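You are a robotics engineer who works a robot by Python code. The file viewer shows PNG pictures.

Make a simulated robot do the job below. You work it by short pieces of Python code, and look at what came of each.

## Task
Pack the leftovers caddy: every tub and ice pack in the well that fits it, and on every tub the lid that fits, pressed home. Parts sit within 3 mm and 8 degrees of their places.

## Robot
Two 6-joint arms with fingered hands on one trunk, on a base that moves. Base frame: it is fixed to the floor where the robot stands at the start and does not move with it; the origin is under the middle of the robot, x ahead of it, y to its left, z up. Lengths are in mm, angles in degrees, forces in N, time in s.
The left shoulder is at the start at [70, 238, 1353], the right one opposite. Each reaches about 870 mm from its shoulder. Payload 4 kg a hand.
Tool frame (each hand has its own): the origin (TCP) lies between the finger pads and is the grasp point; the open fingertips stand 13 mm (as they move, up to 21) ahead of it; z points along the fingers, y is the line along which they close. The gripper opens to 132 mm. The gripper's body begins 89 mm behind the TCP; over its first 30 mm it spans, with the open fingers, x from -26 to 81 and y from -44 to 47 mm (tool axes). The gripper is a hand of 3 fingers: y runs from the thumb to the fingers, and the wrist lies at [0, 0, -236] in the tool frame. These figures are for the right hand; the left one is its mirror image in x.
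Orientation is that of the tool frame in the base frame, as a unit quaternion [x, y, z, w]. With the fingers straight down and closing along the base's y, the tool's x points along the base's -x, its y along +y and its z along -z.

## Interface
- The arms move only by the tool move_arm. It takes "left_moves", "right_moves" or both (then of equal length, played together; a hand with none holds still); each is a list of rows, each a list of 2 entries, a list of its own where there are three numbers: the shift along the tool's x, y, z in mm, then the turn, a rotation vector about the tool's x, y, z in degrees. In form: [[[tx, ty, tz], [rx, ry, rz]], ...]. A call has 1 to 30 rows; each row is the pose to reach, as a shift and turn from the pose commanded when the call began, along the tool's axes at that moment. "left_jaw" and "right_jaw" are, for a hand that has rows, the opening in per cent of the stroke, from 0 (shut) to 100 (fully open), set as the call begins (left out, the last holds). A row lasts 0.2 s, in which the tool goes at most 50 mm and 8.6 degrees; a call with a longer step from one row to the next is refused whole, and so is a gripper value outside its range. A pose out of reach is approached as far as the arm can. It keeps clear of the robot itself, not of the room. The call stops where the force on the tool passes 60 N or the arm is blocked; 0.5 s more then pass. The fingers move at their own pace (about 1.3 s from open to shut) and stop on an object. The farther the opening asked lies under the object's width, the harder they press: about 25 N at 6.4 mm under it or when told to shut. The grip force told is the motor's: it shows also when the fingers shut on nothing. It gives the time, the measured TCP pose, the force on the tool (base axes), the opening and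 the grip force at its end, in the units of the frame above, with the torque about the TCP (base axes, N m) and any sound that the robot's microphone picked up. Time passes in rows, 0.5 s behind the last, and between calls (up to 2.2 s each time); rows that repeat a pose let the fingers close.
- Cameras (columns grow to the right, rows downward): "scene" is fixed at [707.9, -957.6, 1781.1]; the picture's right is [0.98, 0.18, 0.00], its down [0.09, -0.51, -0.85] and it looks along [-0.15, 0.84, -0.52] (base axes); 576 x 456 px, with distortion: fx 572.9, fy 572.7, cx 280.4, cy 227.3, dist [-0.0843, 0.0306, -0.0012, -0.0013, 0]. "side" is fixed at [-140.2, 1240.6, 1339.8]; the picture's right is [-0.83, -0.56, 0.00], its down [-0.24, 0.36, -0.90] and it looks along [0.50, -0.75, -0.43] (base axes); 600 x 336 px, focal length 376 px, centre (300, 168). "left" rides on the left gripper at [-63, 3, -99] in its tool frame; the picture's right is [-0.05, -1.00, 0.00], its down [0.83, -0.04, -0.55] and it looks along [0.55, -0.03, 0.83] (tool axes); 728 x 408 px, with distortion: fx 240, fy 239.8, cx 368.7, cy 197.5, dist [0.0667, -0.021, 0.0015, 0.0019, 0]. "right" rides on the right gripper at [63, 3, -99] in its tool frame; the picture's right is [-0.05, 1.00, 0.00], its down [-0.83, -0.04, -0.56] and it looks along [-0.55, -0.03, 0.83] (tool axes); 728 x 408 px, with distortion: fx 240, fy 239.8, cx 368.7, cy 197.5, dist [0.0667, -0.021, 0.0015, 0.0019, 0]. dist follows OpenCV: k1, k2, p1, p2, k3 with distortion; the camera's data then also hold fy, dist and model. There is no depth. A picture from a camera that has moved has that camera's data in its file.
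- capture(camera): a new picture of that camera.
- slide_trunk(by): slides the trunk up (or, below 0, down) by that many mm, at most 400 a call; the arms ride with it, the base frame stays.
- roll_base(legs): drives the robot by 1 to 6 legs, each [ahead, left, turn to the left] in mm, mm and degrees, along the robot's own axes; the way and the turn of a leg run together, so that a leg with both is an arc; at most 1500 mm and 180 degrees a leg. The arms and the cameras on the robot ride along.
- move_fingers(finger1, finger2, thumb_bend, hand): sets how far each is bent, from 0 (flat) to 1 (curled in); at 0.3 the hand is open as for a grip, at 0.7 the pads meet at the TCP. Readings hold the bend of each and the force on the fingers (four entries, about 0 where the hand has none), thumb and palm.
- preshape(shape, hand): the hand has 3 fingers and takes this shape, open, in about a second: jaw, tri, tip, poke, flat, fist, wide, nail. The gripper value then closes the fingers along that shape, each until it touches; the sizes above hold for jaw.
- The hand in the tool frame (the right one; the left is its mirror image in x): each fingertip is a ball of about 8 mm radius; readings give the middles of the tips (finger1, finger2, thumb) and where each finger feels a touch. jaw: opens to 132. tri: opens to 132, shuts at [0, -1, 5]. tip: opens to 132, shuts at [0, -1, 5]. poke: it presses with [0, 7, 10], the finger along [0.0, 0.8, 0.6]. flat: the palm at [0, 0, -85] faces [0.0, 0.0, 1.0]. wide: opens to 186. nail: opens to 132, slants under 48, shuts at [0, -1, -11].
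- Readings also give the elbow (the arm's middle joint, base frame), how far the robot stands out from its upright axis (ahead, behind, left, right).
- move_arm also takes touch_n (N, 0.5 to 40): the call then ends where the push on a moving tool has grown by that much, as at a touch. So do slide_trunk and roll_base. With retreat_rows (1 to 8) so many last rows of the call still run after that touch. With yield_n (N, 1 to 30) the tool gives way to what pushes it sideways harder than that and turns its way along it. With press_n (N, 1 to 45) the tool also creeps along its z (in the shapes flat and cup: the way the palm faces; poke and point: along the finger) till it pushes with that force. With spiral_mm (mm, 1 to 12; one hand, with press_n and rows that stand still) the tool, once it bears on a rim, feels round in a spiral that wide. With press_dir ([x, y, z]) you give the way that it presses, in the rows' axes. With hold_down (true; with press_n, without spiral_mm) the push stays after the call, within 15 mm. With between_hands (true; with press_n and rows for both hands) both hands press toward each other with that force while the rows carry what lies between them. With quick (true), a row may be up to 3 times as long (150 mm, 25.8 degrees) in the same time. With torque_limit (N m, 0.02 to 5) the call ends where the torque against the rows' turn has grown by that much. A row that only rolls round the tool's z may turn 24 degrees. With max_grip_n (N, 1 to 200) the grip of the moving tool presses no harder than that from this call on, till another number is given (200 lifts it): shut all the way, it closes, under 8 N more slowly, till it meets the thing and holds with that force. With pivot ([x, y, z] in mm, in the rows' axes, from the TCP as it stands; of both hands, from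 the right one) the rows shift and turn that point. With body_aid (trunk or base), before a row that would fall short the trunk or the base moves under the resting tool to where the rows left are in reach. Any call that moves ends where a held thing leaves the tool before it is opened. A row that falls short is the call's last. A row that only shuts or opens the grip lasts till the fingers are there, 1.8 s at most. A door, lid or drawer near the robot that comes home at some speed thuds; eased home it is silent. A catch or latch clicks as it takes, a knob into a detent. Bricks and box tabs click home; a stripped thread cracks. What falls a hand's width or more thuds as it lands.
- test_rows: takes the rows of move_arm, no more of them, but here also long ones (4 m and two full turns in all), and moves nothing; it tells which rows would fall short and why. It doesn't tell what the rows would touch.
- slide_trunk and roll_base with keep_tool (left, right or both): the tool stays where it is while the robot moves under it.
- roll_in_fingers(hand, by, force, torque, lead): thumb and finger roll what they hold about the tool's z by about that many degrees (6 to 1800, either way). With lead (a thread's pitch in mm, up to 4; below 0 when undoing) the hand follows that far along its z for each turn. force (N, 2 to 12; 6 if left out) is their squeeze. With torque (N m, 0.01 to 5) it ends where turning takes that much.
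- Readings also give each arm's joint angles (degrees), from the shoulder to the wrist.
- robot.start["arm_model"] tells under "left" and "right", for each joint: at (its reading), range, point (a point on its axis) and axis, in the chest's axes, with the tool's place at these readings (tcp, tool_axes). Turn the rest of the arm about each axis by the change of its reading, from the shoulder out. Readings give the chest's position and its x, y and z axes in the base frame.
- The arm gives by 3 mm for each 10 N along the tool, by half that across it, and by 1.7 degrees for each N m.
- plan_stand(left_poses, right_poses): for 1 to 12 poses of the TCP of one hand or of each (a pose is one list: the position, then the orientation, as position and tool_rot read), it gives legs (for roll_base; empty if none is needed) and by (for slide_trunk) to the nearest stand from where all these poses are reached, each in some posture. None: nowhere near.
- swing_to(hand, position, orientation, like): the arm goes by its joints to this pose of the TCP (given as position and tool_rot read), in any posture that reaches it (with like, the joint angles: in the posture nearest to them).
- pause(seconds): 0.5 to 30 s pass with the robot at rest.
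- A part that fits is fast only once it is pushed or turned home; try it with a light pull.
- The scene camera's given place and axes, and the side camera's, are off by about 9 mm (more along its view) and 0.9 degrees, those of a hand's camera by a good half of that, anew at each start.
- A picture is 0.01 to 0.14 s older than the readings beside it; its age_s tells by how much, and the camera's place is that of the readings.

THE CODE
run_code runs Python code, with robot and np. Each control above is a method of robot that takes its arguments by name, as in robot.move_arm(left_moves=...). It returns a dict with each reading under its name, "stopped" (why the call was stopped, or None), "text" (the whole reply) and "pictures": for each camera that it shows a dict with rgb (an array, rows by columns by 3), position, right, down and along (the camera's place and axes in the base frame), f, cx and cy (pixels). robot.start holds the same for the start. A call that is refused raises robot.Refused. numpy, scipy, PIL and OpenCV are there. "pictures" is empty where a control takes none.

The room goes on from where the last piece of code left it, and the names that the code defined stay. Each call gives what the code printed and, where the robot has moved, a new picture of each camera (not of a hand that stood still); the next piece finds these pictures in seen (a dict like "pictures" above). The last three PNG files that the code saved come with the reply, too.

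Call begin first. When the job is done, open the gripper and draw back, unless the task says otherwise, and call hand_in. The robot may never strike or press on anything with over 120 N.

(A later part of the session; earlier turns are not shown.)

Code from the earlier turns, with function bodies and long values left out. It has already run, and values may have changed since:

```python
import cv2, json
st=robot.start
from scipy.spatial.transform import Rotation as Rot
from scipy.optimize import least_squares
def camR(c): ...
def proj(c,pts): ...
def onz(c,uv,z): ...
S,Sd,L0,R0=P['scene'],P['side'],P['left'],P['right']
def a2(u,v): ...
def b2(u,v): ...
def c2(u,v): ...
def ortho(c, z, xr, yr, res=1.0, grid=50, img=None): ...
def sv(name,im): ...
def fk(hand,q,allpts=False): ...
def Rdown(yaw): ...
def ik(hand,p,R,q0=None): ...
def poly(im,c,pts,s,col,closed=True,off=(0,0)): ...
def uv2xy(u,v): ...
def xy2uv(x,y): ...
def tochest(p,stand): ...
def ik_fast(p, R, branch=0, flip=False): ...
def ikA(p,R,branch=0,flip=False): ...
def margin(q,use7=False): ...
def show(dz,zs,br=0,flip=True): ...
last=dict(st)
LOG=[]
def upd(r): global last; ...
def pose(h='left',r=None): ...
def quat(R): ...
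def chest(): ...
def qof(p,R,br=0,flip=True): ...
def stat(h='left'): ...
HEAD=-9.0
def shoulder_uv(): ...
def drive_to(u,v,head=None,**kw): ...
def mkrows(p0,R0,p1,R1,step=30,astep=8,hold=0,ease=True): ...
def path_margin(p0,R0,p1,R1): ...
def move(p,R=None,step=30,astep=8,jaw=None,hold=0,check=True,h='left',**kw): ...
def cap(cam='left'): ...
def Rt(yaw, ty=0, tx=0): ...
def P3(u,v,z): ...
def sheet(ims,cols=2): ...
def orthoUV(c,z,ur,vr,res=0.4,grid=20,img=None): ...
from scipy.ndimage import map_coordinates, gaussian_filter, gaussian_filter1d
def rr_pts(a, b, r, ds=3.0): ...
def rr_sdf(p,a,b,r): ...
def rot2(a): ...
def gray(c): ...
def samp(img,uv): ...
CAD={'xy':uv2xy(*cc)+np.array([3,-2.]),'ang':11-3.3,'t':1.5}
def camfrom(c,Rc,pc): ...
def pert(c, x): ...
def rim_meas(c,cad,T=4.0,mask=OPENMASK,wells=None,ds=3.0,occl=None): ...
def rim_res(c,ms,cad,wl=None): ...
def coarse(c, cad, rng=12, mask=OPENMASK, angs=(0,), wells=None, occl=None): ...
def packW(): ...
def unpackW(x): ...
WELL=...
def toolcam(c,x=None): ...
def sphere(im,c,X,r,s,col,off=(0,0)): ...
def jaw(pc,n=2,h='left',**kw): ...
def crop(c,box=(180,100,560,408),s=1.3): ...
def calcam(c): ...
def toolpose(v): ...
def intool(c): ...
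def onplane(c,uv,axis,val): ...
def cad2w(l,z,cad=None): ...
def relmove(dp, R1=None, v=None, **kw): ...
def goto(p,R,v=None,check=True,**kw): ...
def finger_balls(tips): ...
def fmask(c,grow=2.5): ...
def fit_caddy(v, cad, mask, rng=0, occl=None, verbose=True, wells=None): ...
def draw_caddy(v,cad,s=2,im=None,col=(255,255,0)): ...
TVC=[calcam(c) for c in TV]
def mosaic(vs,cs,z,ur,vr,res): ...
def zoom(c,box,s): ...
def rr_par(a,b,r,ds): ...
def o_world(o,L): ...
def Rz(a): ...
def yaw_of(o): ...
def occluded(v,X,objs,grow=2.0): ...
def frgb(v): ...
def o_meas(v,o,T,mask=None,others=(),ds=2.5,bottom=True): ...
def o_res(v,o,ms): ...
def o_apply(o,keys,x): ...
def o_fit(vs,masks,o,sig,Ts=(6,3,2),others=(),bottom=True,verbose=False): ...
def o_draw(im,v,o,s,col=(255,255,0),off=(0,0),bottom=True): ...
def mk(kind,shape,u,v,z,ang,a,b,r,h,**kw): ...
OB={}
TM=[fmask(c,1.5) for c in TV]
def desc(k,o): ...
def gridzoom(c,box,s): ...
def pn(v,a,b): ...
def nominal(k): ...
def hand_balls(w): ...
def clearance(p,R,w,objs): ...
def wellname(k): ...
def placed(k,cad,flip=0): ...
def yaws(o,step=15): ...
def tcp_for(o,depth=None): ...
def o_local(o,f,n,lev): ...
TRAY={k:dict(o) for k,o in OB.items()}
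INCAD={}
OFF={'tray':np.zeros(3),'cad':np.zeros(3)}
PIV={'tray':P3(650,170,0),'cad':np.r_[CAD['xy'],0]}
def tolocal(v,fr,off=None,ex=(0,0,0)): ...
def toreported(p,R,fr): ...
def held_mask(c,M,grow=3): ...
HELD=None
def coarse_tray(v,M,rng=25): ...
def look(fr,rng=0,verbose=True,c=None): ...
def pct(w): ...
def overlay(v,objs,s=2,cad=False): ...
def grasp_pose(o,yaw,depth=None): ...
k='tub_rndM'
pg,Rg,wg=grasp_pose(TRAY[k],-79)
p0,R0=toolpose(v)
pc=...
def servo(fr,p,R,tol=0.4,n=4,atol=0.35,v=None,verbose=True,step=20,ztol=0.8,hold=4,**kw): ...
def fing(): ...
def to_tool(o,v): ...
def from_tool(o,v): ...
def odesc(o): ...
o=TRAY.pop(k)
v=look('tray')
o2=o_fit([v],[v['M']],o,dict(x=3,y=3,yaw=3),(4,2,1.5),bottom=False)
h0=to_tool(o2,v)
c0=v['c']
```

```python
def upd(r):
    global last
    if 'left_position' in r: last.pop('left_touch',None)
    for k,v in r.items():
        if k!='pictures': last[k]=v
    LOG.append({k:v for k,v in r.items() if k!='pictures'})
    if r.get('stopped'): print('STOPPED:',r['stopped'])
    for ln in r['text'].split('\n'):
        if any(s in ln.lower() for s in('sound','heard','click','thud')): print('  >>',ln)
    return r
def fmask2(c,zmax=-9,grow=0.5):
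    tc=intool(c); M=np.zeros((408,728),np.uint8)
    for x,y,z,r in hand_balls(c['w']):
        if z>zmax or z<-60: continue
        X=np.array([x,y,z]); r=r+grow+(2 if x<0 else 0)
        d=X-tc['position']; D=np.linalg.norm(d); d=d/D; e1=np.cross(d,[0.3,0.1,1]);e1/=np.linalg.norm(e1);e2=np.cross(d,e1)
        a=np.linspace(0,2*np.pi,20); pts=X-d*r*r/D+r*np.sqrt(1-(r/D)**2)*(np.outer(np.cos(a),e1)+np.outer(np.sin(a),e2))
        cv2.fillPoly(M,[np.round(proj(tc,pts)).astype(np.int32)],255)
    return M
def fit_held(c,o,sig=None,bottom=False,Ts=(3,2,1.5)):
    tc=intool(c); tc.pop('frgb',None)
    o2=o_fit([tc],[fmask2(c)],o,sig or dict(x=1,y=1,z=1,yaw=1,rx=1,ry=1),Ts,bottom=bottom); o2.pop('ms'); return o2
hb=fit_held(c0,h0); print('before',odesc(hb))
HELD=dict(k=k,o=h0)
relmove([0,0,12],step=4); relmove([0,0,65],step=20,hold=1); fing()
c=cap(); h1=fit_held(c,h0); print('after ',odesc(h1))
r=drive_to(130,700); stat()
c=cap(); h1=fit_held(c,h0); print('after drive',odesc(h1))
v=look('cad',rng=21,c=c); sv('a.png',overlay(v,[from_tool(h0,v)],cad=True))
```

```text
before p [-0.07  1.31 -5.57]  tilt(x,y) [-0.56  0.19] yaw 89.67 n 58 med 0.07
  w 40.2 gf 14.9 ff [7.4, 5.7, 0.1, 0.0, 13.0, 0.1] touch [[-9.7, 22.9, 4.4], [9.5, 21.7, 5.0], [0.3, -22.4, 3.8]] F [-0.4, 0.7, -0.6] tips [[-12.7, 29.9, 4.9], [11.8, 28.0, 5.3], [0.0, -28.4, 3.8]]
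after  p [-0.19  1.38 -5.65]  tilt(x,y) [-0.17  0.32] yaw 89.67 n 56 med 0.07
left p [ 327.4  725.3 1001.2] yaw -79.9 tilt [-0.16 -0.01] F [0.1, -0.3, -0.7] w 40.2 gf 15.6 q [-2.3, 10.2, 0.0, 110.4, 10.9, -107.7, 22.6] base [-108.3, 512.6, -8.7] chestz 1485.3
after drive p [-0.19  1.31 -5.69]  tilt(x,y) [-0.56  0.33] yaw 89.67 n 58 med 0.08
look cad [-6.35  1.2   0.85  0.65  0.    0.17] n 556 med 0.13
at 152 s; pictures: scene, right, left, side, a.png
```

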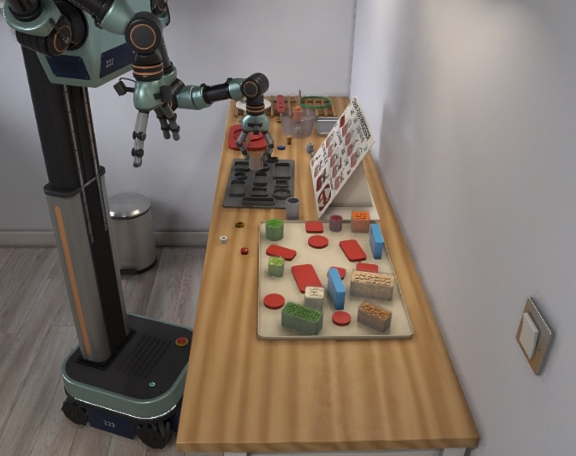

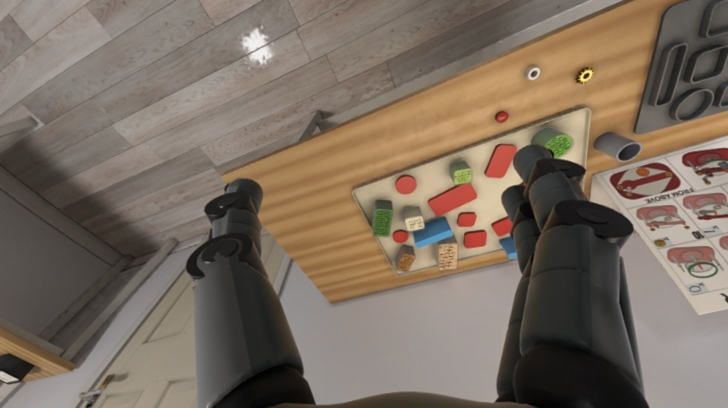

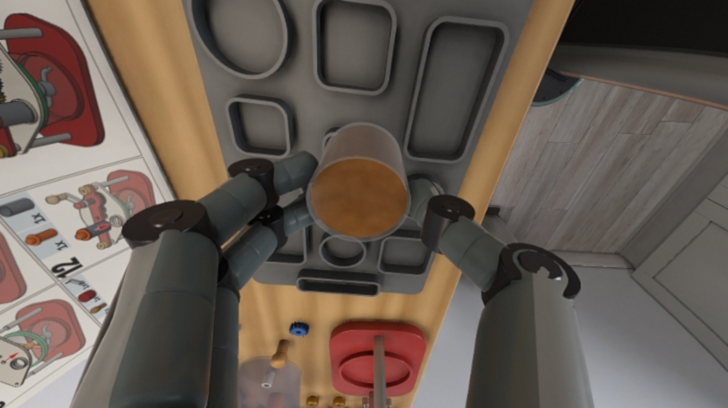

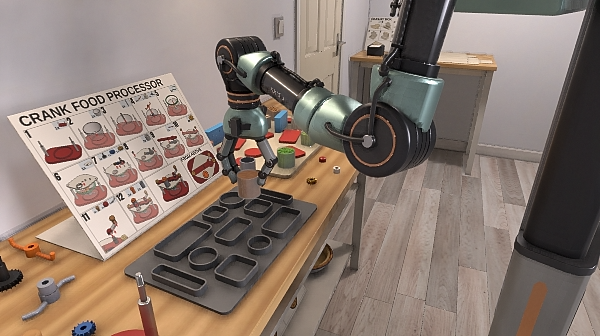

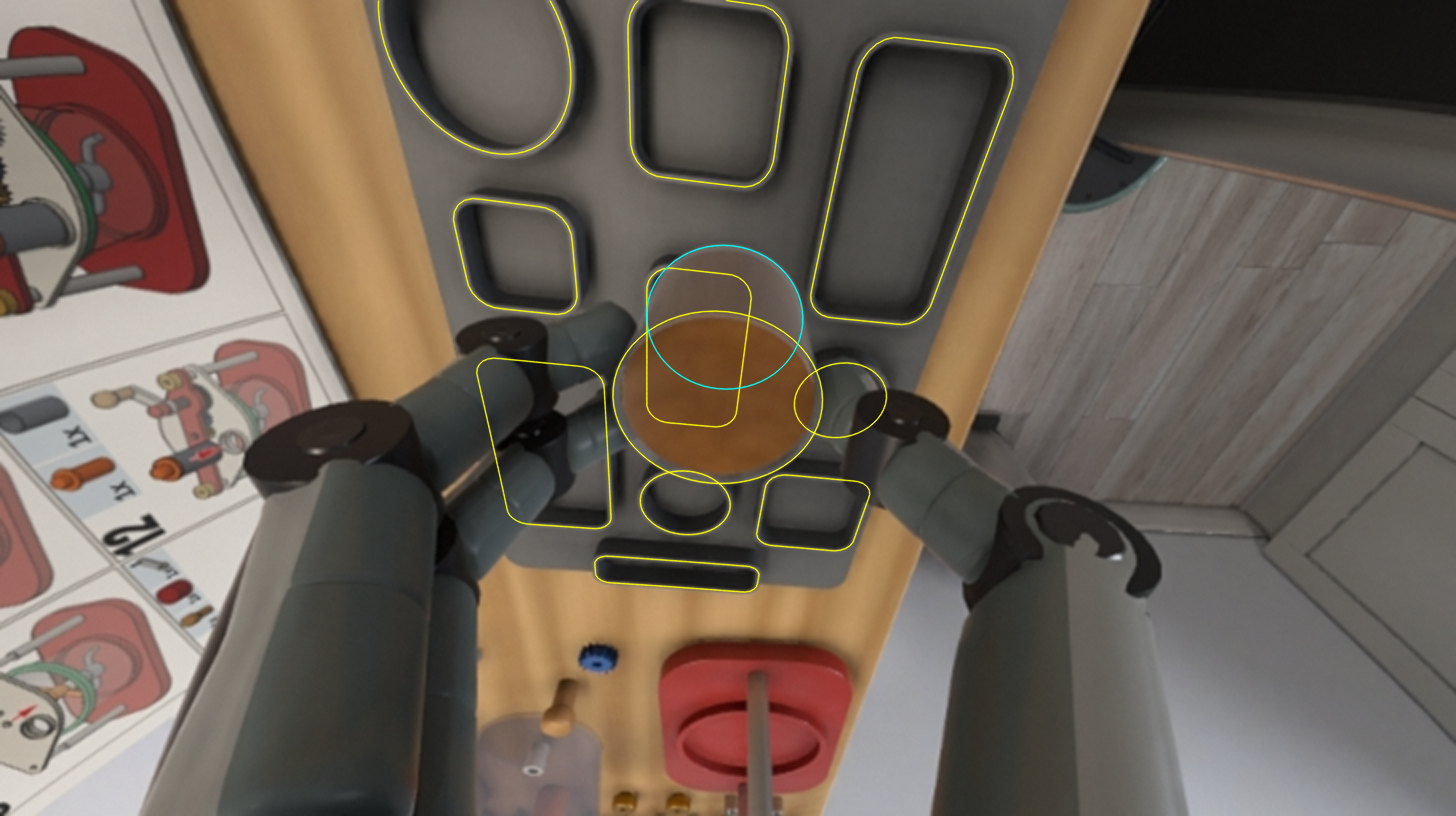

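```python
def place_pose(k,yaw,ztop,cxy=None):
    # tool pose that puts the held part level over its well, top at ztop, hand yaw near 'yaw'
    h=HELD['o']; wn=wellname(k); Rw=Rdown(yaw); Ro=Rw@h['R']; y=np.degrees(np.arctan2(Ro[1,0],Ro[0,0]))
    if h['shape']!='rnd':
        y0=HELD.get('ang',CAD['ang']+(90 if wn.startswith('rect') else 0)); per=90 if h['shape']=='sq' else 180
        dy=(y0-y+per/2)%per-per/2; assert abs(dy)<20,dy
        y+=dy
    R=Rz(y)@h['R'].T
    po=cad2w(WELL[wn]['c'],ztop) if cxy is None else np.r_[cxy,ztop]
    return po-R@h['p'],R
def move_local(fr,p,R,**kw):
    pr,Rr=toreported(p,R,fr); return move(pr,Rr,**kw)
yaw=CAD['ang']-90
ph,Rh=place_pose(k,yaw,901.7+3+44)
move_local('cad',ph+[0,0,30],Rh,hold=2)
v=servo('cad',ph,Rh,tol=0.3,n=5,step=10)
sv('a.png',overlay(v,[from_tool(h0,v)],cad=True))
```

```text
servo err [ -1.88   0.69 -27.41] [ 0.    0.09 -0.05] n 294 med 0.12
  servo err [ 0.75  0.01 -1.26] [ 0.12  0.22 -0.  ] n 244 med 0.12
  servo err [ 0.51  0.66 -0.36] [-0.01  0.12 -0.02] n 248 med 0.13
  servo err [-0.14 -0.27 -0.51] [ 0.18 -0.45 -0.03] n 244 med 0.13
  servo err [-0.52  1.21 -0.28] [ 0.02  0.06 -0.02] n 248 med 0.12
  servo err [ 0.6  -0.11 -0.11] [ 0.05  0.05 -0.03] n 242 med 0.12
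at 161 s; pictures: scene, right, left, side, a.png
```

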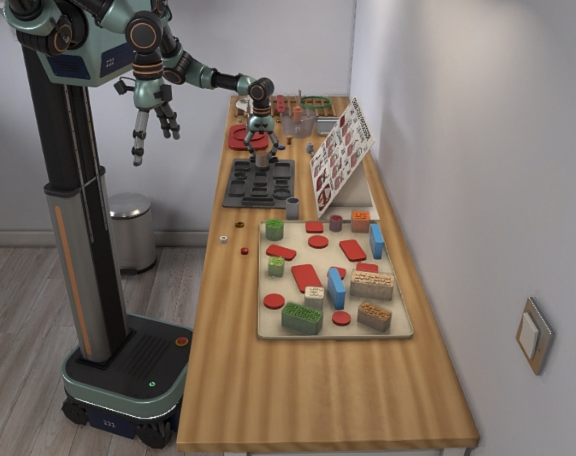

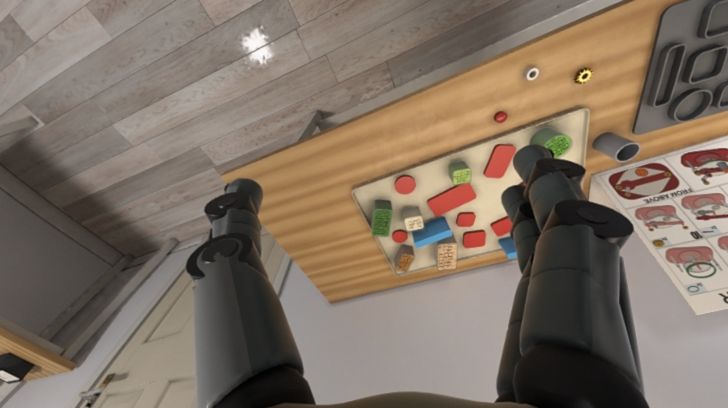

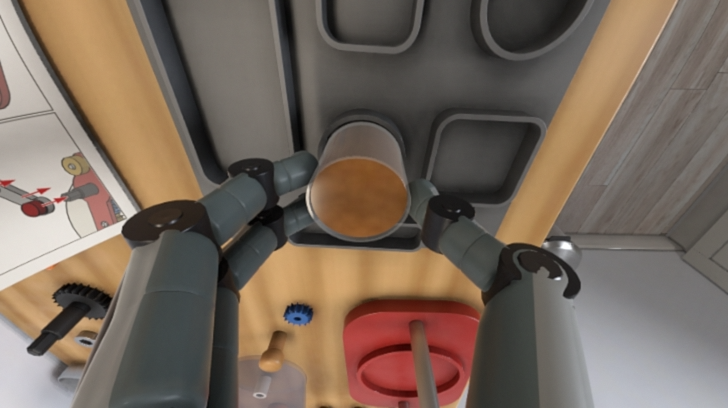

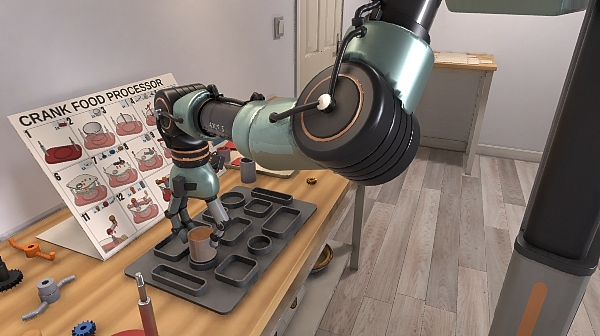

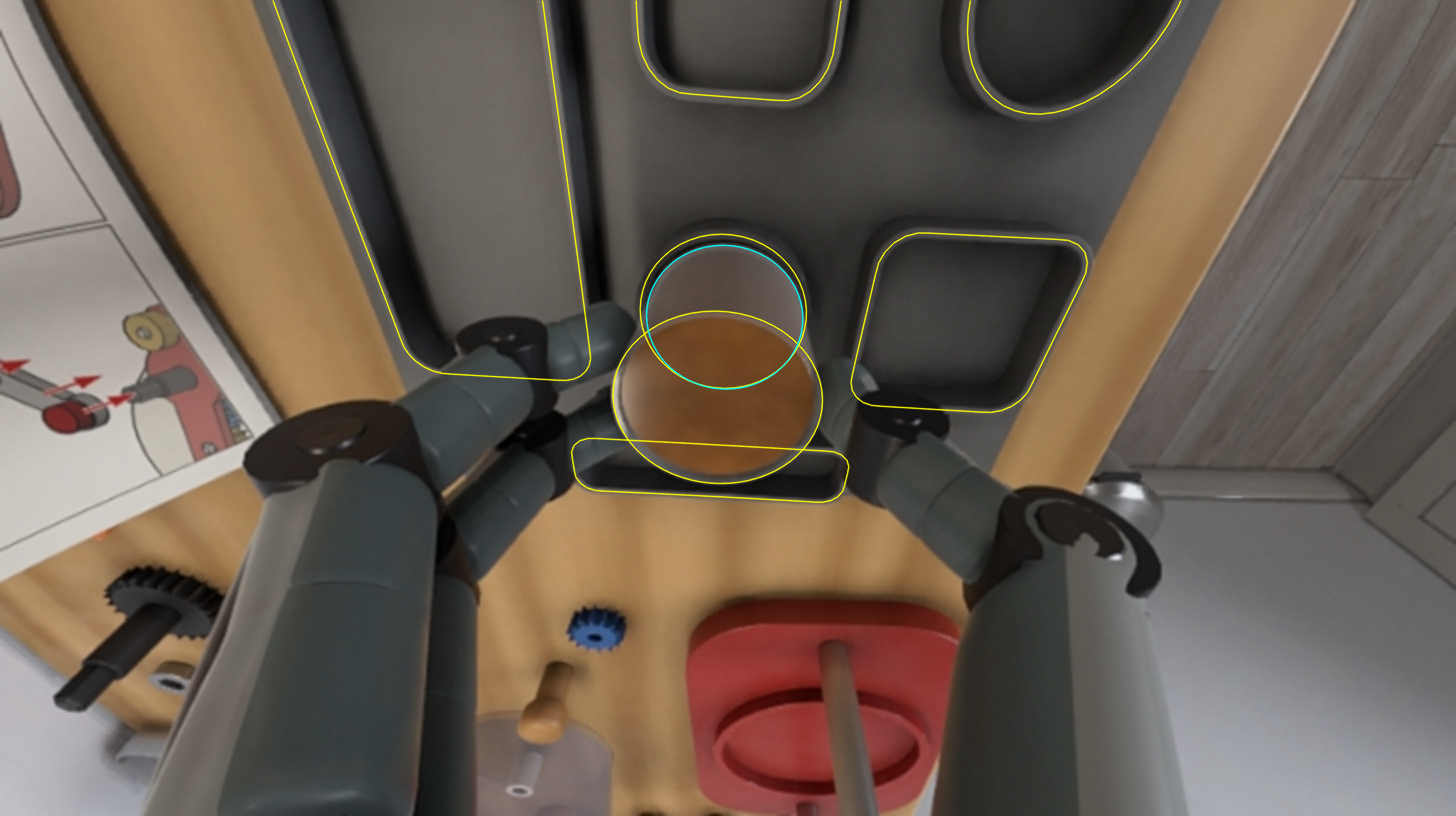

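```python
def obj_err(v,k,ztop=None):
    # error of the held part's bottom middle against its well, its tilt and turn
    o=from_tool(HELD['o'],v); bot=o['p']-o['R'][:,2]*o['h']; wn=wellname(k)
    tgt=HELD.get('xy',cad2w(WELL[wn]['c'],0)[:2])
    dy=0.
    if o['shape']!='rnd':
        y0=HELD.get('ang',CAD['ang']+(90 if wn.startswith('rect') else 0)); per=90 if o['shape']=='sq' else 180
        dy=(y0-yaw_of(o)+per/2)%per-per/2
    tilt=np.degrees(np.cross(o['R'][:,2],[0,0,1]))
    return tgt-bot[:2],bot[2],np.array([tilt[0],tilt[1],dy]),bot
def hover(k,zb,tol=0.3,n=6,v=None,ttol=0.6,ytol=0.25,step=10,ztol=1.0):
    for i in range(n+1):
        v=v or look('cad',verbose=False); e,z,a,bot=obj_err(v,k)
        print('  hover err',e,'zb %.2f'%z,a,'n',v['nfit'],'med %.2f'%v['med'])
        a=a*np.array([abs(a[0])>ttol,abs(a[1])>ttol,abs(a[2])>ytol])
        if (np.linalg.norm(e)<tol and abs(z-zb)<ztol and not a.any()) or i==n: return v
        p0,R0=toolpose(v); g=1.0 if np.linalg.norm(e)>1.5 else 0.7; dR=Rot.from_rotvec(np.radians(a*0.9)).as_matrix()
        dz=(zb-z) if abs(z-zb)>=ztol else 0
        r=relmove(np.r_[e*g,dz]+dR@(p0-bot)-(p0-bot),dR@R0,v,hold=5,step=step)
        if r['stopped']: raise Exception('stopped')
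        v=None
v=hover(k,904.2,v=v)
e,z,a,bot=obj_err(v,k)
r=relmove([0,0,886-z],None,v,step=1.5,touch_n=4,hold=1); fing()
v=look('cad'); print(obj_err(v,k)); print(odesc(fit_held(v['c'],h0)))
```

```text
hover err [ 0.57 -0.08] zb 904.81 [0.05 0.05 0.  ] n 242 med 0.12
  hover err [0.07 0.01] zb 904.03 [0.05 0.02 0.  ] n 244 med 0.12
STOPPED: stopped in row 6 (left hand): the force on the tool changed by as much as was asked; the commanded pose now lies on the row's line, as far along as the tool got
  w 40.3 gf 14.9 ff [8.3, 6.0, 0.0, 0.0, 14.4, 0.0] touch [[-10.8, 22.2, 6.0], [9.0, 22.1, 5.0], [-0.4, -22.5, 4.7]] F [-0.3, 0.3, 0.5] tips [[-11.9, 27.8, 4.4], [11.8, 27.3, 4.2], [0.0, -28.4, 3.8]]
look cad [-6.28  0.03  0.85  0.98  0.    0.1 ] n 240 med 0.12
(array([-0.53,  0.41]), np.float64(901.0909701748024), array([0.05, 0.02, 0.  ]), array([315.37, 868.42, 901.09]))
p [-0.15  1.12 -5.82]  tilt(x,y) [-0.66  0.43] yaw 89.67 n 58 med 0.07
at 164 s; pictures: scene, left, side
```

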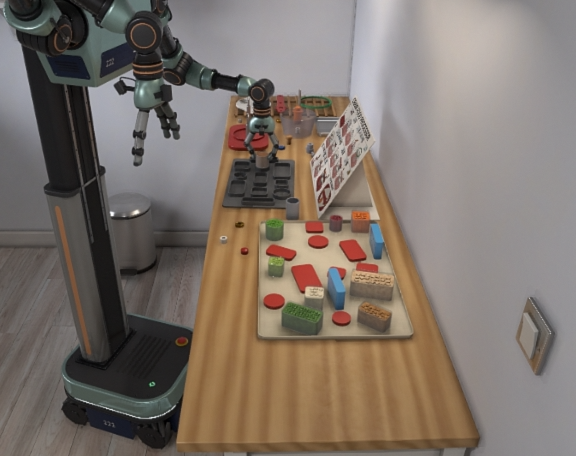

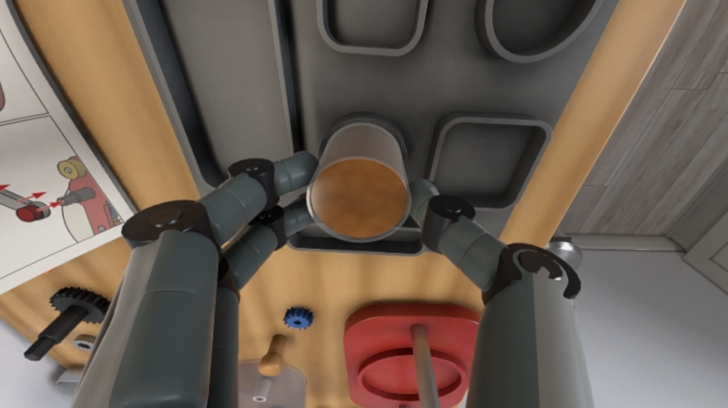

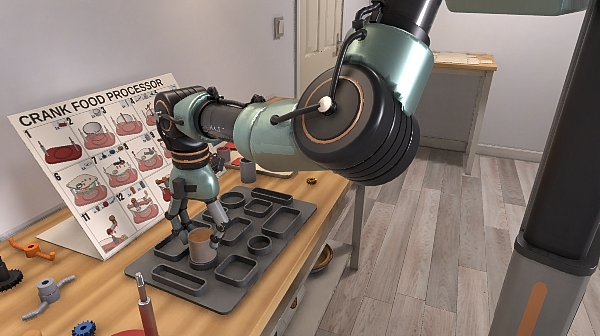

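```python
e,z,a,bot=obj_err(v,k)
r=relmove(np.r_[e,0],None,v,hold=4)
v=look('cad'); e,z,a,bot=obj_err(v,k); print(e,z,a,last['left_wrist_force'])
r=relmove([e[0]*.5,e[1]*.5,886-z],None,v,step=1.2,touch_n=4,hold=1); fing()
v=look('cad'); print(obj_err(v,k)); print(odesc(fit_held(v['c'],h0)))
```

```text
look cad [-6.51 -0.01  0.85  1.09 -0.    0.06] n 238 med 0.14
[0.03 0.36] 900.9871167404619 [0.05 0.1  0.  ] [0.9, 0.6, 1.2]
STOPPED: stopped in row 4 (left hand): the force on the tool changed by as much as was asked; the commanded pose now lies on the row's line, as far along as the tool got
  w 40.3 gf 14.9 ff [8.7, 6.5, 0.1, 0.0, 14.1, 0.0] touch [[-9.7, 22.8, 4.7], [8.6, 21.5, 5.1], [0.3, -22.1, 3.9]] F [-0.1, 1.5, 1.9] tips [[-11.9, 27.8, 4.4], [11.8, 27.3, 4.2], [0.0, -28.4, 3.8]]
look cad [-6.61 -1.07  0.69  0.37  0.    0.  ] n 234 med 0.11
(array([ 0.28, -0.11]), np.float64(900.5188687563943), array([0.11, 0.05, 0.  ]), array([314.55, 868.94, 900.52]))
p [-0.07  1.18 -5.79]  tilt(x,y) [-0.65  0.33] yaw 89.67 n 58 med 0.06
at 166 s; pictures: scene, side
```

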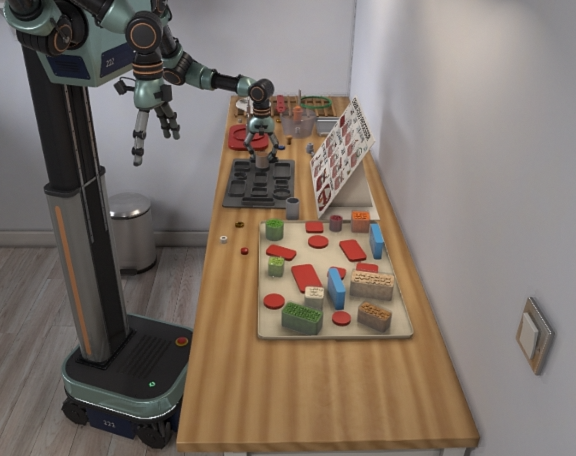

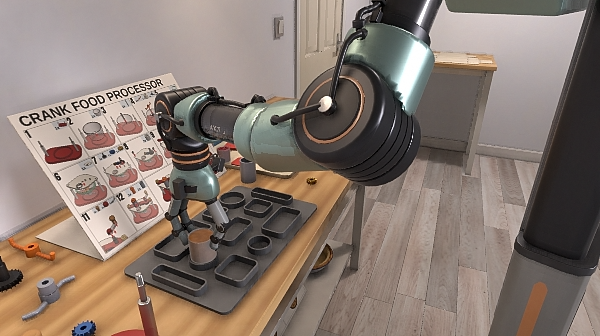

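```python
r=upd(robot.move_arm(left_moves=[[[0,0,0],[0,0,0]]]*8,press_n=5)); print(r['text'][:900]); print(r['text'][-600:])
v=look('cad'); print(obj_err(v,k))
im=zoom(v,(300,100,430,250),8).copy(); im2=im.copy()
w=WELL['rndM']
for g in (-1.46,1.46):
    p,n=rr_pts(w['a']+g,w['b']+g,w['r']+g,1); poly(im2,v,np.c_[(p+w['c'])@rot2(CAD['ang']).T+CAD['xy'],np.full(len(p),901.7)],8,(255,0,0),True,(300,100))
o_draw(im2,v,from_tool(h0,v),8,off=(300,100))
sv('a.png',np.hstack([im,im2])[:800])
```

```text
time_s: 168.1
left_position: [318.6, 872.0, 931.6]
left_tool_rot: [0.659, 0.752, -0.001, 0.001]
left_wrist_force: [1.8, 1.7, -1.1]
left_mean force: [1.89, 1.24, 0.44]
left_ft_torque: [0.03, -0.04, 0.04]
left_grip_width: 40.3
left_finger_force: 15.1
left_shape: jaw
left_bend: [0.58, 0.58, 0.58]
left_finger forces: [9.1, 7.0, 0.0, 0.0, 13.2, 0.0]
left_fingertips: [[-11.9, 27.8, 4.4], [11.8, 27.3, 4.2], [0.0, -28.4, 3.8]]
left_touch: [[-10.2, 24.2, 4.7], [8.9, 22.2, 4.9], [-0.6, -22.4, 3.7]]
left_joint angles: [-10.0, 34.8, 0.0, 95.7, 34.4, -84.5, 19.5]
left_elbow: [7.0, 920.2, 1223.0]
right_position: [241.1, 93.5, 1296.1]
right_tool_rot: [0.076, 0.997, 0.001, -0.001]
right_wrist_force: [-0.1, 0.4, 0.2]
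right_mean force: [0.16, -0.06, 0.01]
right_ft_torque: [-0.02, 0.02, 0.02]
right_grip_width: 132.0
right_finger_force: 0.0
right_shape: jaw
right_bend: [0.3, 0.3, 0.3]
right_finger forces: [
0
right_shape: jaw
right_bend: [0.3, 0.3, 0.3]
right_finger forces: [0.0, 0.0, 0.0, 0.0, 0.1, 0.0]
right_fingertips: [[11.5, 73.7, 5.0], [-11.7, 74.1, 5.0], [-0.1, -74.5, 4.0]]
right_joint angles: [-15.1, 137.1, 0.0, 121.4, -54.6, 53.8, 116.0]
right_elbow: [-17.9, 39.7, 1703.7]
left joints allow a turn about the tool's z of: [190.0, -150.0]
trunk travel left (down, up): [-932.0, 8.0]
robot x, y, heading: [-108.4, 512.8, -8.7]
stands out: [465.0, 265.0, 491.0, 533.0]
chest position: [-107.3, 512.4, 1486.3]
chest axes: [[0.9883, -0.1522, -0.002], [0.1522, 0.9883, -0.0002], [0.002, -0.0001, 1.0]]
look cad [-6.   -1.05  0.72  1.31 -0.01  0.08] n 228 med 0.15
(array([ 0.64, -0.12]), np.float64(892.2078750340812), array([-0.05,  0.09,  0.  ]), array([314.19, 868.95, 892.21]))
at 168 s; pictures: scene, left, side
```

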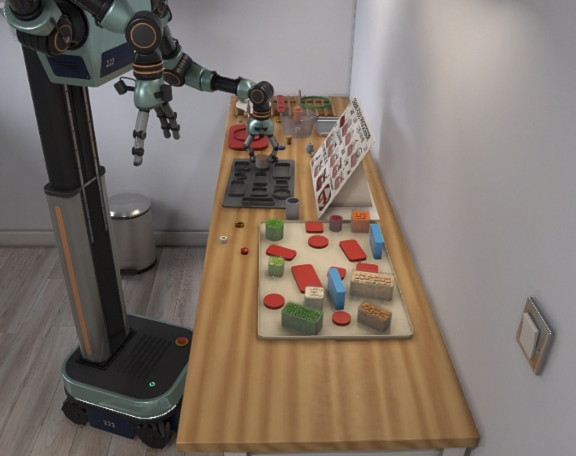

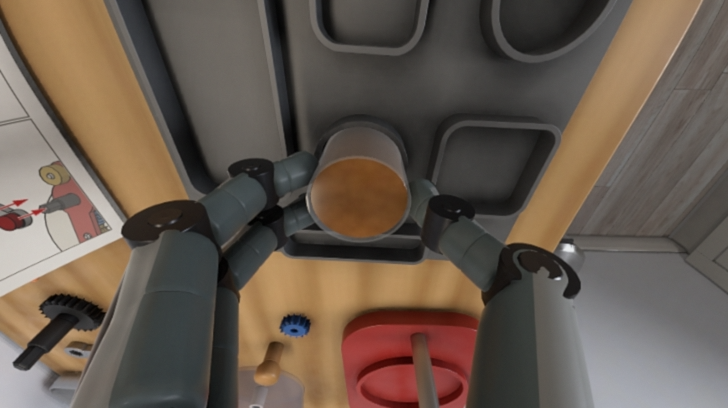

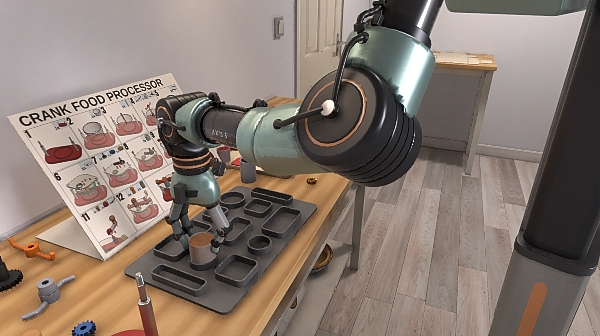

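```python
def press(n,rows=8,**kw):
    r=upd(robot.move_arm(left_moves=[[[0,0,0],[0,0,0]]]*rows,press_n=n,**kw))
    print('  press',n,'z',last['left_position'][2],'meanF',r.get('left_mean force'),'F',r['left_wrist_force'],'T',r['left_ft_torque']); return r
press(5,8); v=look('cad'); print(obj_err(v,k))
press(6,5); v=look('cad'); print(obj_err(v,k)); print(odesc(fit_held(v['c'],h0)))
```

```text
press 5 z 926.7 meanF [1.58, 1.55, 2.63] F [0.8, 3.4, 4.6] T [0.02, 0.0, 0.05]
look cad [-5.75 -1.74  0.71  2.11 -0.    0.01] n 222 med 0.16
(array([ 0.51, -0.18]), np.float64(887.6364334850202), array([0.01, 0.2 , 0.  ]), array([314.33, 869.  , 887.64]))
  press 6 z 926.7 meanF [1.55, 2.05, 4.99] F [1.8, 2.8, 4.1] T [0.02, -0.03, 0.0]
look cad [-5.77 -1.74  0.7   1.98 -0.    0.  ] n 222 med 0.14
(array([ 0.51, -0.14]), np.float64(887.5149355321178), array([-0.01,  0.24,  0.  ]), array([314.33, 868.97, 887.51]))
p [-0.08  1.3  -6.27]  tilt(x,y) [-0.63  0.41] yaw 89.67 n 58 med 0.11
at 171 s; pictures: scene, left, side
```

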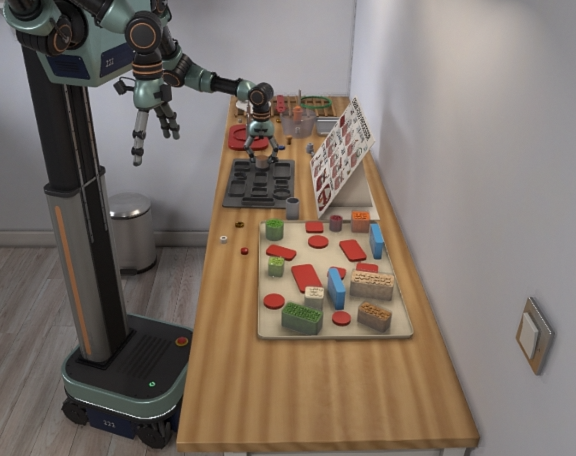

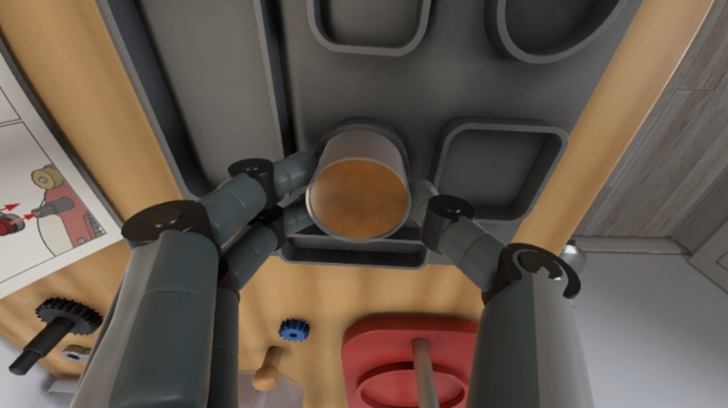

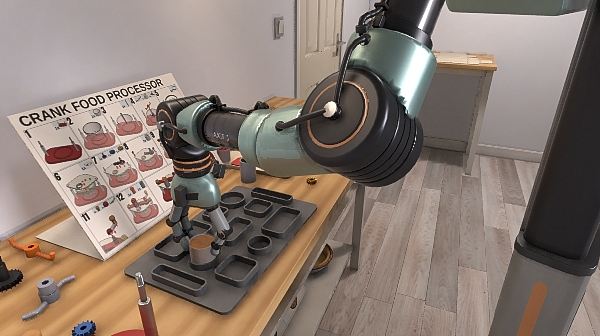

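```python
def release(k,extra=7,up=22):
    global HELD
    h=HELD['o']; w=HELD.get('w',2*h['b'])
    relmove([0,0,0.6],hold=0)
    jaw(pct(w+extra),3); 
    r=relmove([0,0,up],step=6); HELD=None
    return r
HELD['w']=wg
release(k); INCAD[k]=placed(k,CAD); fing()
relmove([0,0,55],step=25,hold=2)
v=look('cad'); o=o_fit([v],[v['M']],INCAD[k],dict(x=2,y=2,z=2),(3,2,1.5),bottom=False); print(o['p']-INCAD[k]['p'])
sv('a.png',overlay(v,INCAD.values(),cad=True))
print('leg foot',[xy2uv(*p[:2]) for p in onz(R0 if isinstance(R0,dict) else st['pictures']['right'],[(388,70),(398,67),(403,72)],0)])
print('table corner',xy2uv(*onz(st['pictures']['right'],[(406,77)],881)[0][:2]))
```

```text
w 52.4 gf 0.0 ff [0.1, 0.0, 0.0, 0.0, 0.1, 0.1] touch None F [-0.4, 0.1, -0.7] tips [[-11.5, 33.5, 4.7], [11.5, 34.6, 5.1], [-0.1, -35.9, 4.1]]
look cad [-5.59  0.14  0.78  0.17  0.01  0.01] n 428 med 0.10
[-0.52 -0.09  0.39]
leg foot [array([ 424.41, -364.26]), array([ 424.02, -317.76]), array([ 449.46, -298.81])]
table corner [ 334.69 -379.48]
at 175 s; pictures: scene, left, side, a.png
```

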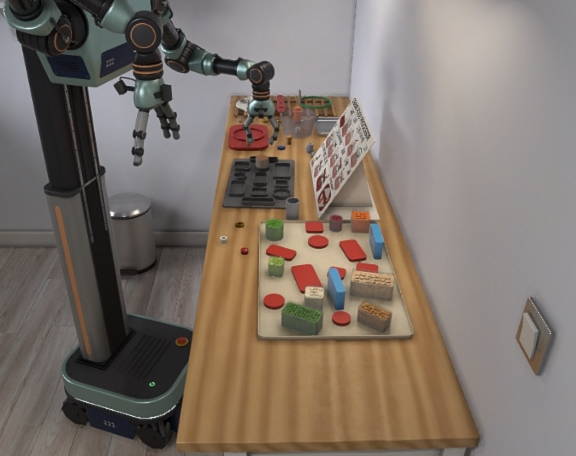

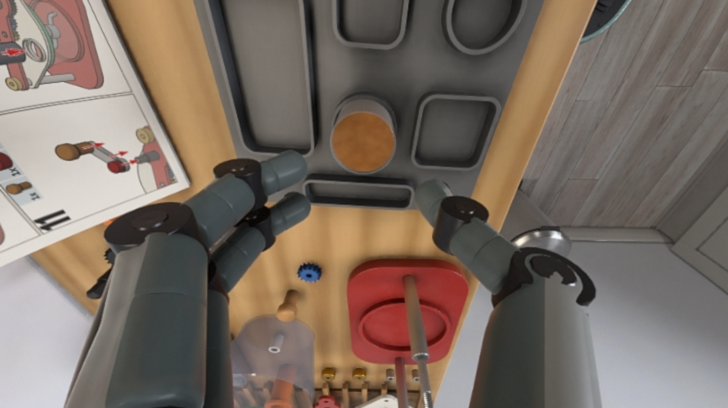

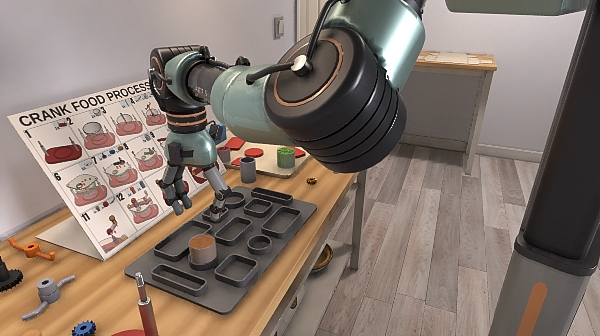

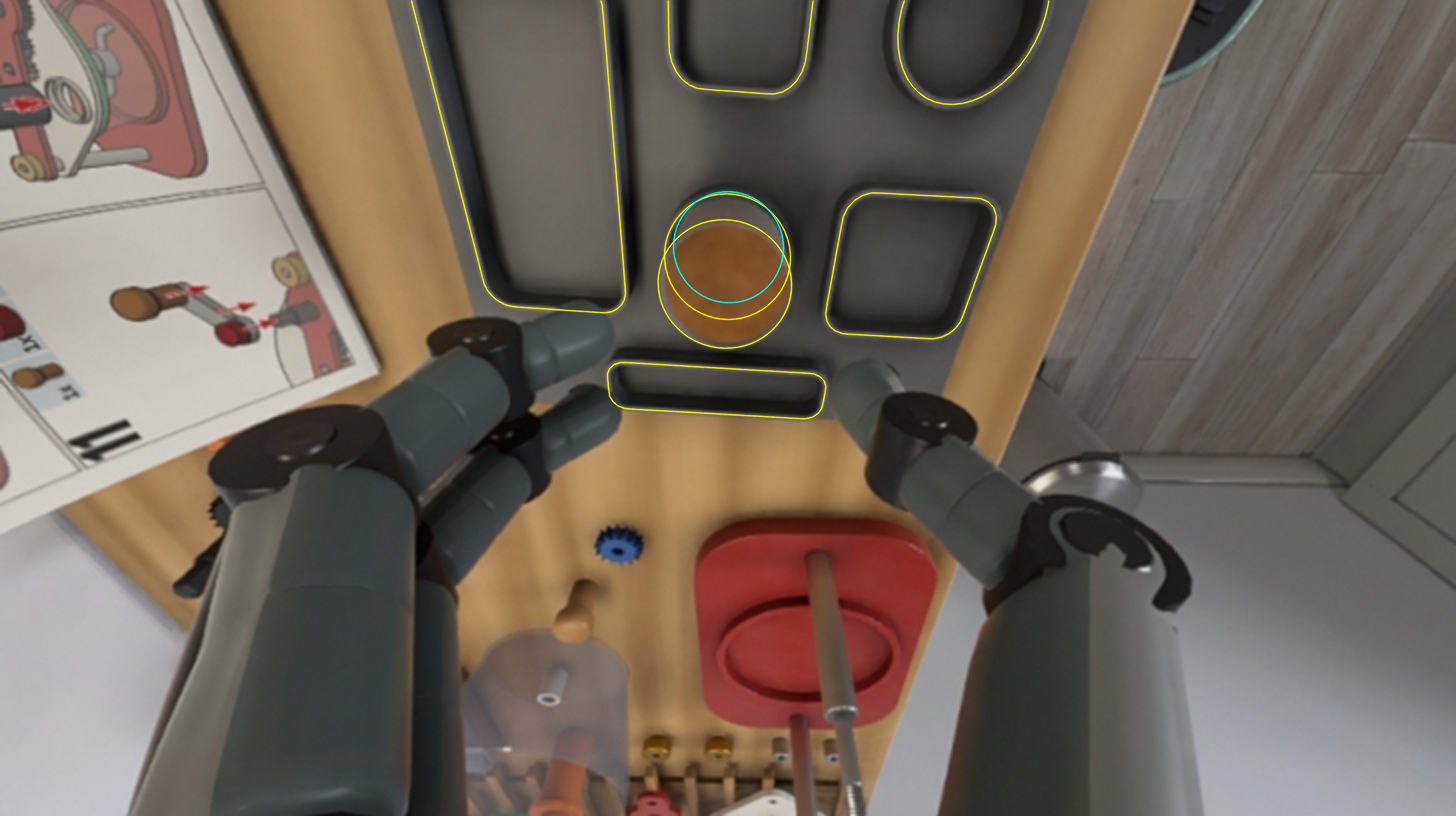

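```python
RES=[]
for i in (1,7,14):
    cd,vv=fit_caddy(TVC[i],CAD,TM[i],rng=24); RES.append([*cd['xy'],cd['ang']])
CADinT=np.median(np.array(RES),0); print(CADinT,CAD)
def cad2tray(p): return rot2(CADinT[2]-CAD['ang'])@(np.array(p[:2])-CAD['xy'])+CADinT[:2]
def tray2cad(p): return rot2(CAD['ang']-CADinT[2])@(np.array(p[:2])-CADinT[:2])+CAD['xy']
def sync(fr):
    # carry the odometry offset of frame fr over to the other frame
    ot='tray' if fr=='cad' else 'cad'; off=OFF[fr]
    l=rot2(off[2])@(PIV[ot][:2]-PIV[fr][:2])+PIV[fr][:2]+off[:2]
    l=cad2tray(l) if fr=='cad' else tray2cad(l)
    OFF[ot]=np.r_[l-PIV[ot][:2],off[2]+(1 if fr=='cad' else -1)*(CADinT[2]-CAD['ang'])]
def stand(fr,u,v):
    pr,_=toreported(P3(u,v,0),np.eye(3),fr); uu,vv=xy2uv(*pr[:2])
    r=drive_to(uu,vv,HEAD-OFF[fr][2])
    if r['stopped']: raise Exception('drive stopped')
    return r
def trunk_to(z):
    d=z-last['chest position'][2]
    d=min(d,last['trunk travel left (down, up)'][1]-4)
    if abs(d)>6: upd(robot.slide_trunk(by=float(d)))
def rel_sh(du,dv,z):
    x,y,h=last['robot x, y, heading']; Rr=rot2(h)
    return np.r_[np.array([x,y])+Rr@np.array([67.5,237.1])+rot2(h+20)@np.array([du,dv]),z]
ZC=1010
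def turn_to(p,yaw,**kw):
    # move with a turn about the vertical that keeps clear of joint 7's limits
    p0,R0=pose(); y0=np.degrees(np.arctan2(-R0[1,0],-R0[0,0])); y0=(y0+280)%360-280
    if y0<-262 and last['left_joint angles'][6]>0: y0+=360
    if y0>62 and last['left_joint angles'][6]<0: y0-=360
    n=int(np.ceil(abs(yaw-y0)/150)) or 1
    for i in range(1,n+1):
        r=move(p0+(np.array(p)-p0)*i/n,Rdown(y0+(yaw-y0)*i/n),**kw)
        if r['stopped']: raise Exception('stopped')
def goto_tray(k,yaw,wopen,dv=0):
    o=TRAY[k]; u,v=xy2uv(*o['p'][:2]); us=float(np.clip(u-420,150,232)); du=u-us
    p,R=pose()
    if p[2]<ZC-3: move(np.r_[p[:2],ZC])
    turn_to(rel_sh(min(du,440),dv,ZC),yaw,jaw=pct(wopen))
    sync('cad'); stand('tray',us,v-dv)
    v_=look('tray',rng=22)
    return du
def chest_for(du,dv,zs):
    best=[]
    for cz in range(1486,1290,-10):
        d=rot2(20)@np.array([du,dv])
        mg=min(margin(ikA(np.array([d[0]+67.5,d[1]+237.1,z-cz]),Rdown(-70),0,True)) for z in zs)
        best.append((min(mg,12)+cz*1e-3,cz))
    return max(best)
for du in (420,470,515,540,570): print(du,chest_for(du,0,(915,1010)),chest_for(du,0,(895,1000)))
k='tub_sqM'; yaw=yaws(TRAY[k])[3]; print(yaw)
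pg,Rg,wg=grasp_pose(TRAY[k],yaw); du=goto_tray(k,yaw,wg+9)
move_local('tray',np.r_[pg[:2],990],Rg,hold=2)
v=servo('tray',pg+[0,0,38],Rg,tol=0.6,atol=.6,n=2)
sv('a.png',overlay(v,TRAY.values()))
```

```text
caddy [337.94 762.85] 7.84 dz,tilt [-0.24 -0.01 -0.01] n 309 med px 0.2
caddy [336.77 762.97] 8.0 dz,tilt [-0.22 -0.01 -0.  ] n 154 med px 0.05
caddy [337.92 763.5 ] 7.84 dz,tilt [-0.08 -0.01 -0.01] n 132 med px 0.14
[337.92 762.97   7.84] {'xy': array([329.98, 768.55]), 'ang': np.float64(8.214030567392228), 't': np.float64(1.4590377067395137)}
420 (13.486, 1486) (13.486, 1486)
470 (13.486, 1486) (13.486, 1486)
515 (13.486, 1486) (13.486, 1486)
540 (13.466, 1466) (13.446, 1446)
570 (13.406, 1406) (13.386, 1386)
4.399487448383752
look tray [-1.36 10.23  1.16  1.72 -0.09  0.08] n 618 med 0.07
  servo err [ -0.66   2.57 -29.23] [-0.21 -0.2   0.18] n 580 med 0.07
  servo err [-0.69  0.12 -1.29] [0.18 0.3  0.18] n 381 med 0.08
  servo err [ 0.44 -0.37  0.68] [ 0.17  0.25 -0.32] n 371 med 0.09
at 187 s; pictures: scene, right, left, side, a.png
```

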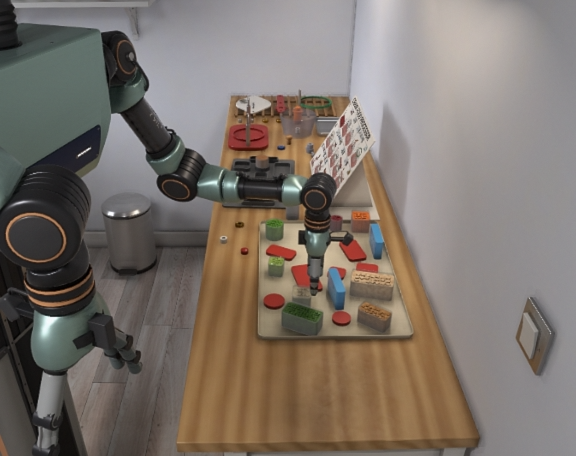

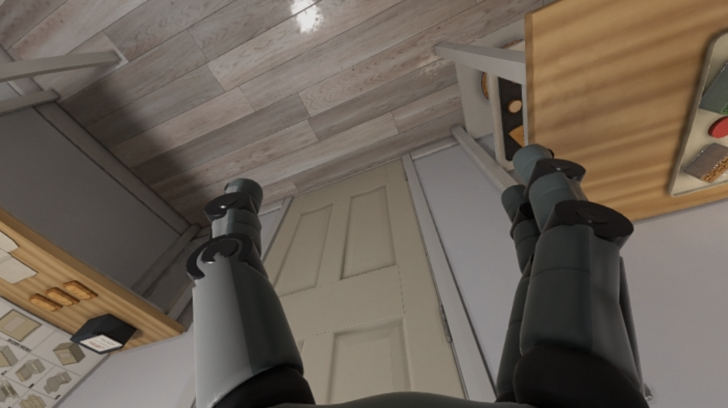

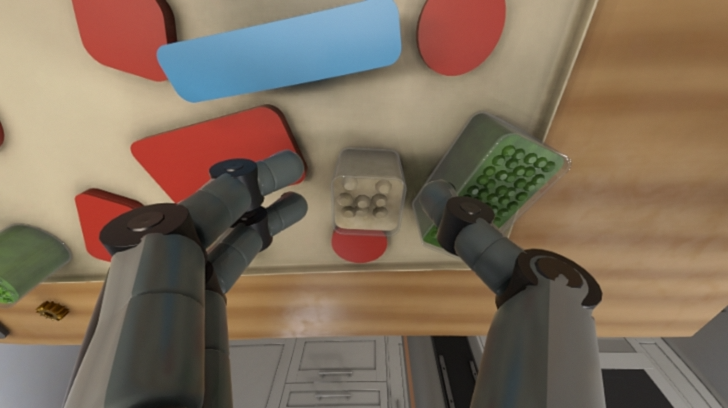

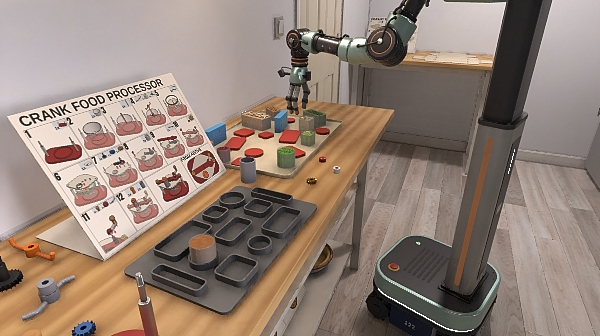

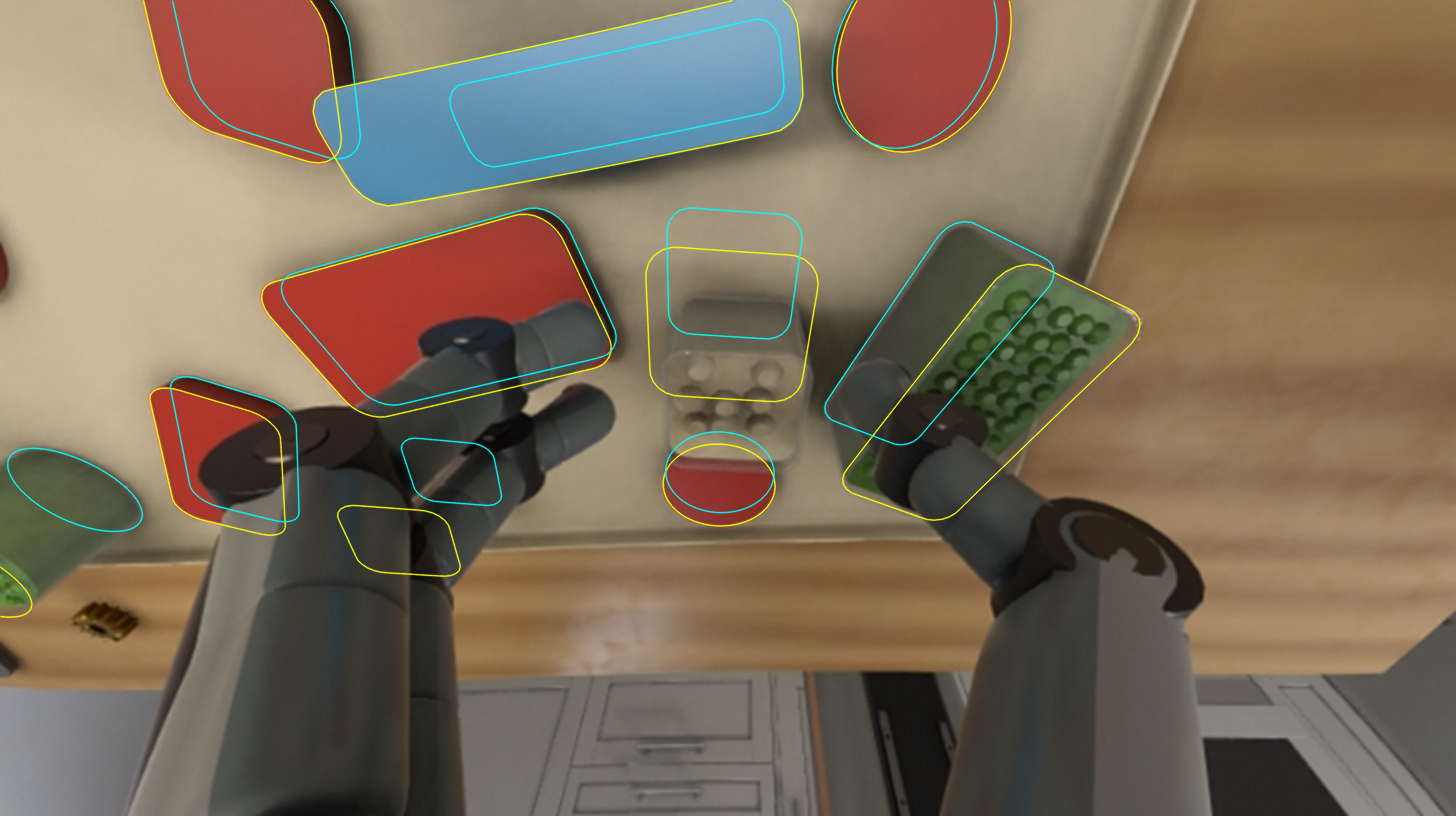

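```python
for r in [x for x in LOG if 'left_position' in x][-9:]:
    print(r['time_s'],r['left_position'],r['left_wrist_force'],r['left_finger forces'],r['stopped'])
v=look('tray')
def refind(k,v,rng=60):
    o=TRAY[k]; oth=[oo for kk,oo in TRAY.items() if kk!=k]
    return o,oth
o=dict(TRAY[k]); pn_=onz(v,[(367,203)],924.4)[0]; print(xy2uv(*pn_[:2]),xy2uv(*o['p'][:2]))
o['p']=np.r_[pn_[:2],o['p'][2]]
o=o_fit([v],[fmask2(v['c'],zmax=10)],o,dict(x=5,y=5,yaw=5),(7,5,3,2,1.5),bottom=True); o.pop('ms'); desc(k,o)
sv('a.png',overlay(v,[o]))
sv('b.png',np.hstack([zoom(S,(240,210,420,345),4),zoom(seen['scene'],(240,210,420,345),4)]))
```

```text
172.9 [318.1, 870.4, 926.9] [-0.5, 0.7, -0.4] [0.1, 0.0, 0.0, 0.0, 0.0, 0.0] None
174.2 [317.5, 871.3, 946.7] [-0.4, 0.1, -0.7] [0.1, 0.0, 0.0, 0.0, 0.1, 0.1] None
175.3 [319.6, 869.5, 1001.2] [0.2, -0.1, -0.2] [0.0, 0.0, 0.0, 0.0, 0.1, 0.0] None
175.9 [318.2, 868.3, 1009.9] [0.8, 0.7, -0.7] [0.0, 0.0, 0.0, 0.0, 0.0, 0.0] None
179.1 [408.3, 819.4, 1011.0] [-0.3, -0.1, -0.5] [0.0, 0.1, 0.0, 0.0, 0.0, 0.0] None
183.2 [583.9, 127.3, 1010.7] [0.8, -0.3, 0.6] [0.1, 0.1, 0.0, 0.1, 0.1, 0.1] None
184.2 [593.7, 121.8, 991.2] [0.4, -0.3, 0.4] [0.0, 0.0, 0.0, 0.1, 0.1, 0.1] None
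185.5 [594.8, 123.9, 963.6] [0.3, -0.2, -0.1] [0.0, 0.0, 0.0, 0.0, 0.0, 0.0] None
186.6 [593.0, 125.9, 961.9] [-0.2, 0.2, -0.6] [0.0, 0.1, 0.1, 0.0, 0.1, 0.0] None
look tray [-2.44 10.79  1.13  0.81 -0.16 -0.01] n 370 med 0.09
[581.66  17.56] [610.97  17.67]
tub_sqM    uv [580.9   17.58] z 928.2 ang -5.6 size 47.0 x 47.0 r 8.6 h 44.0 z0 884.2 fd 3.6 n 78 med 0.24
at 187 s; pictures: a.png, b.png
```

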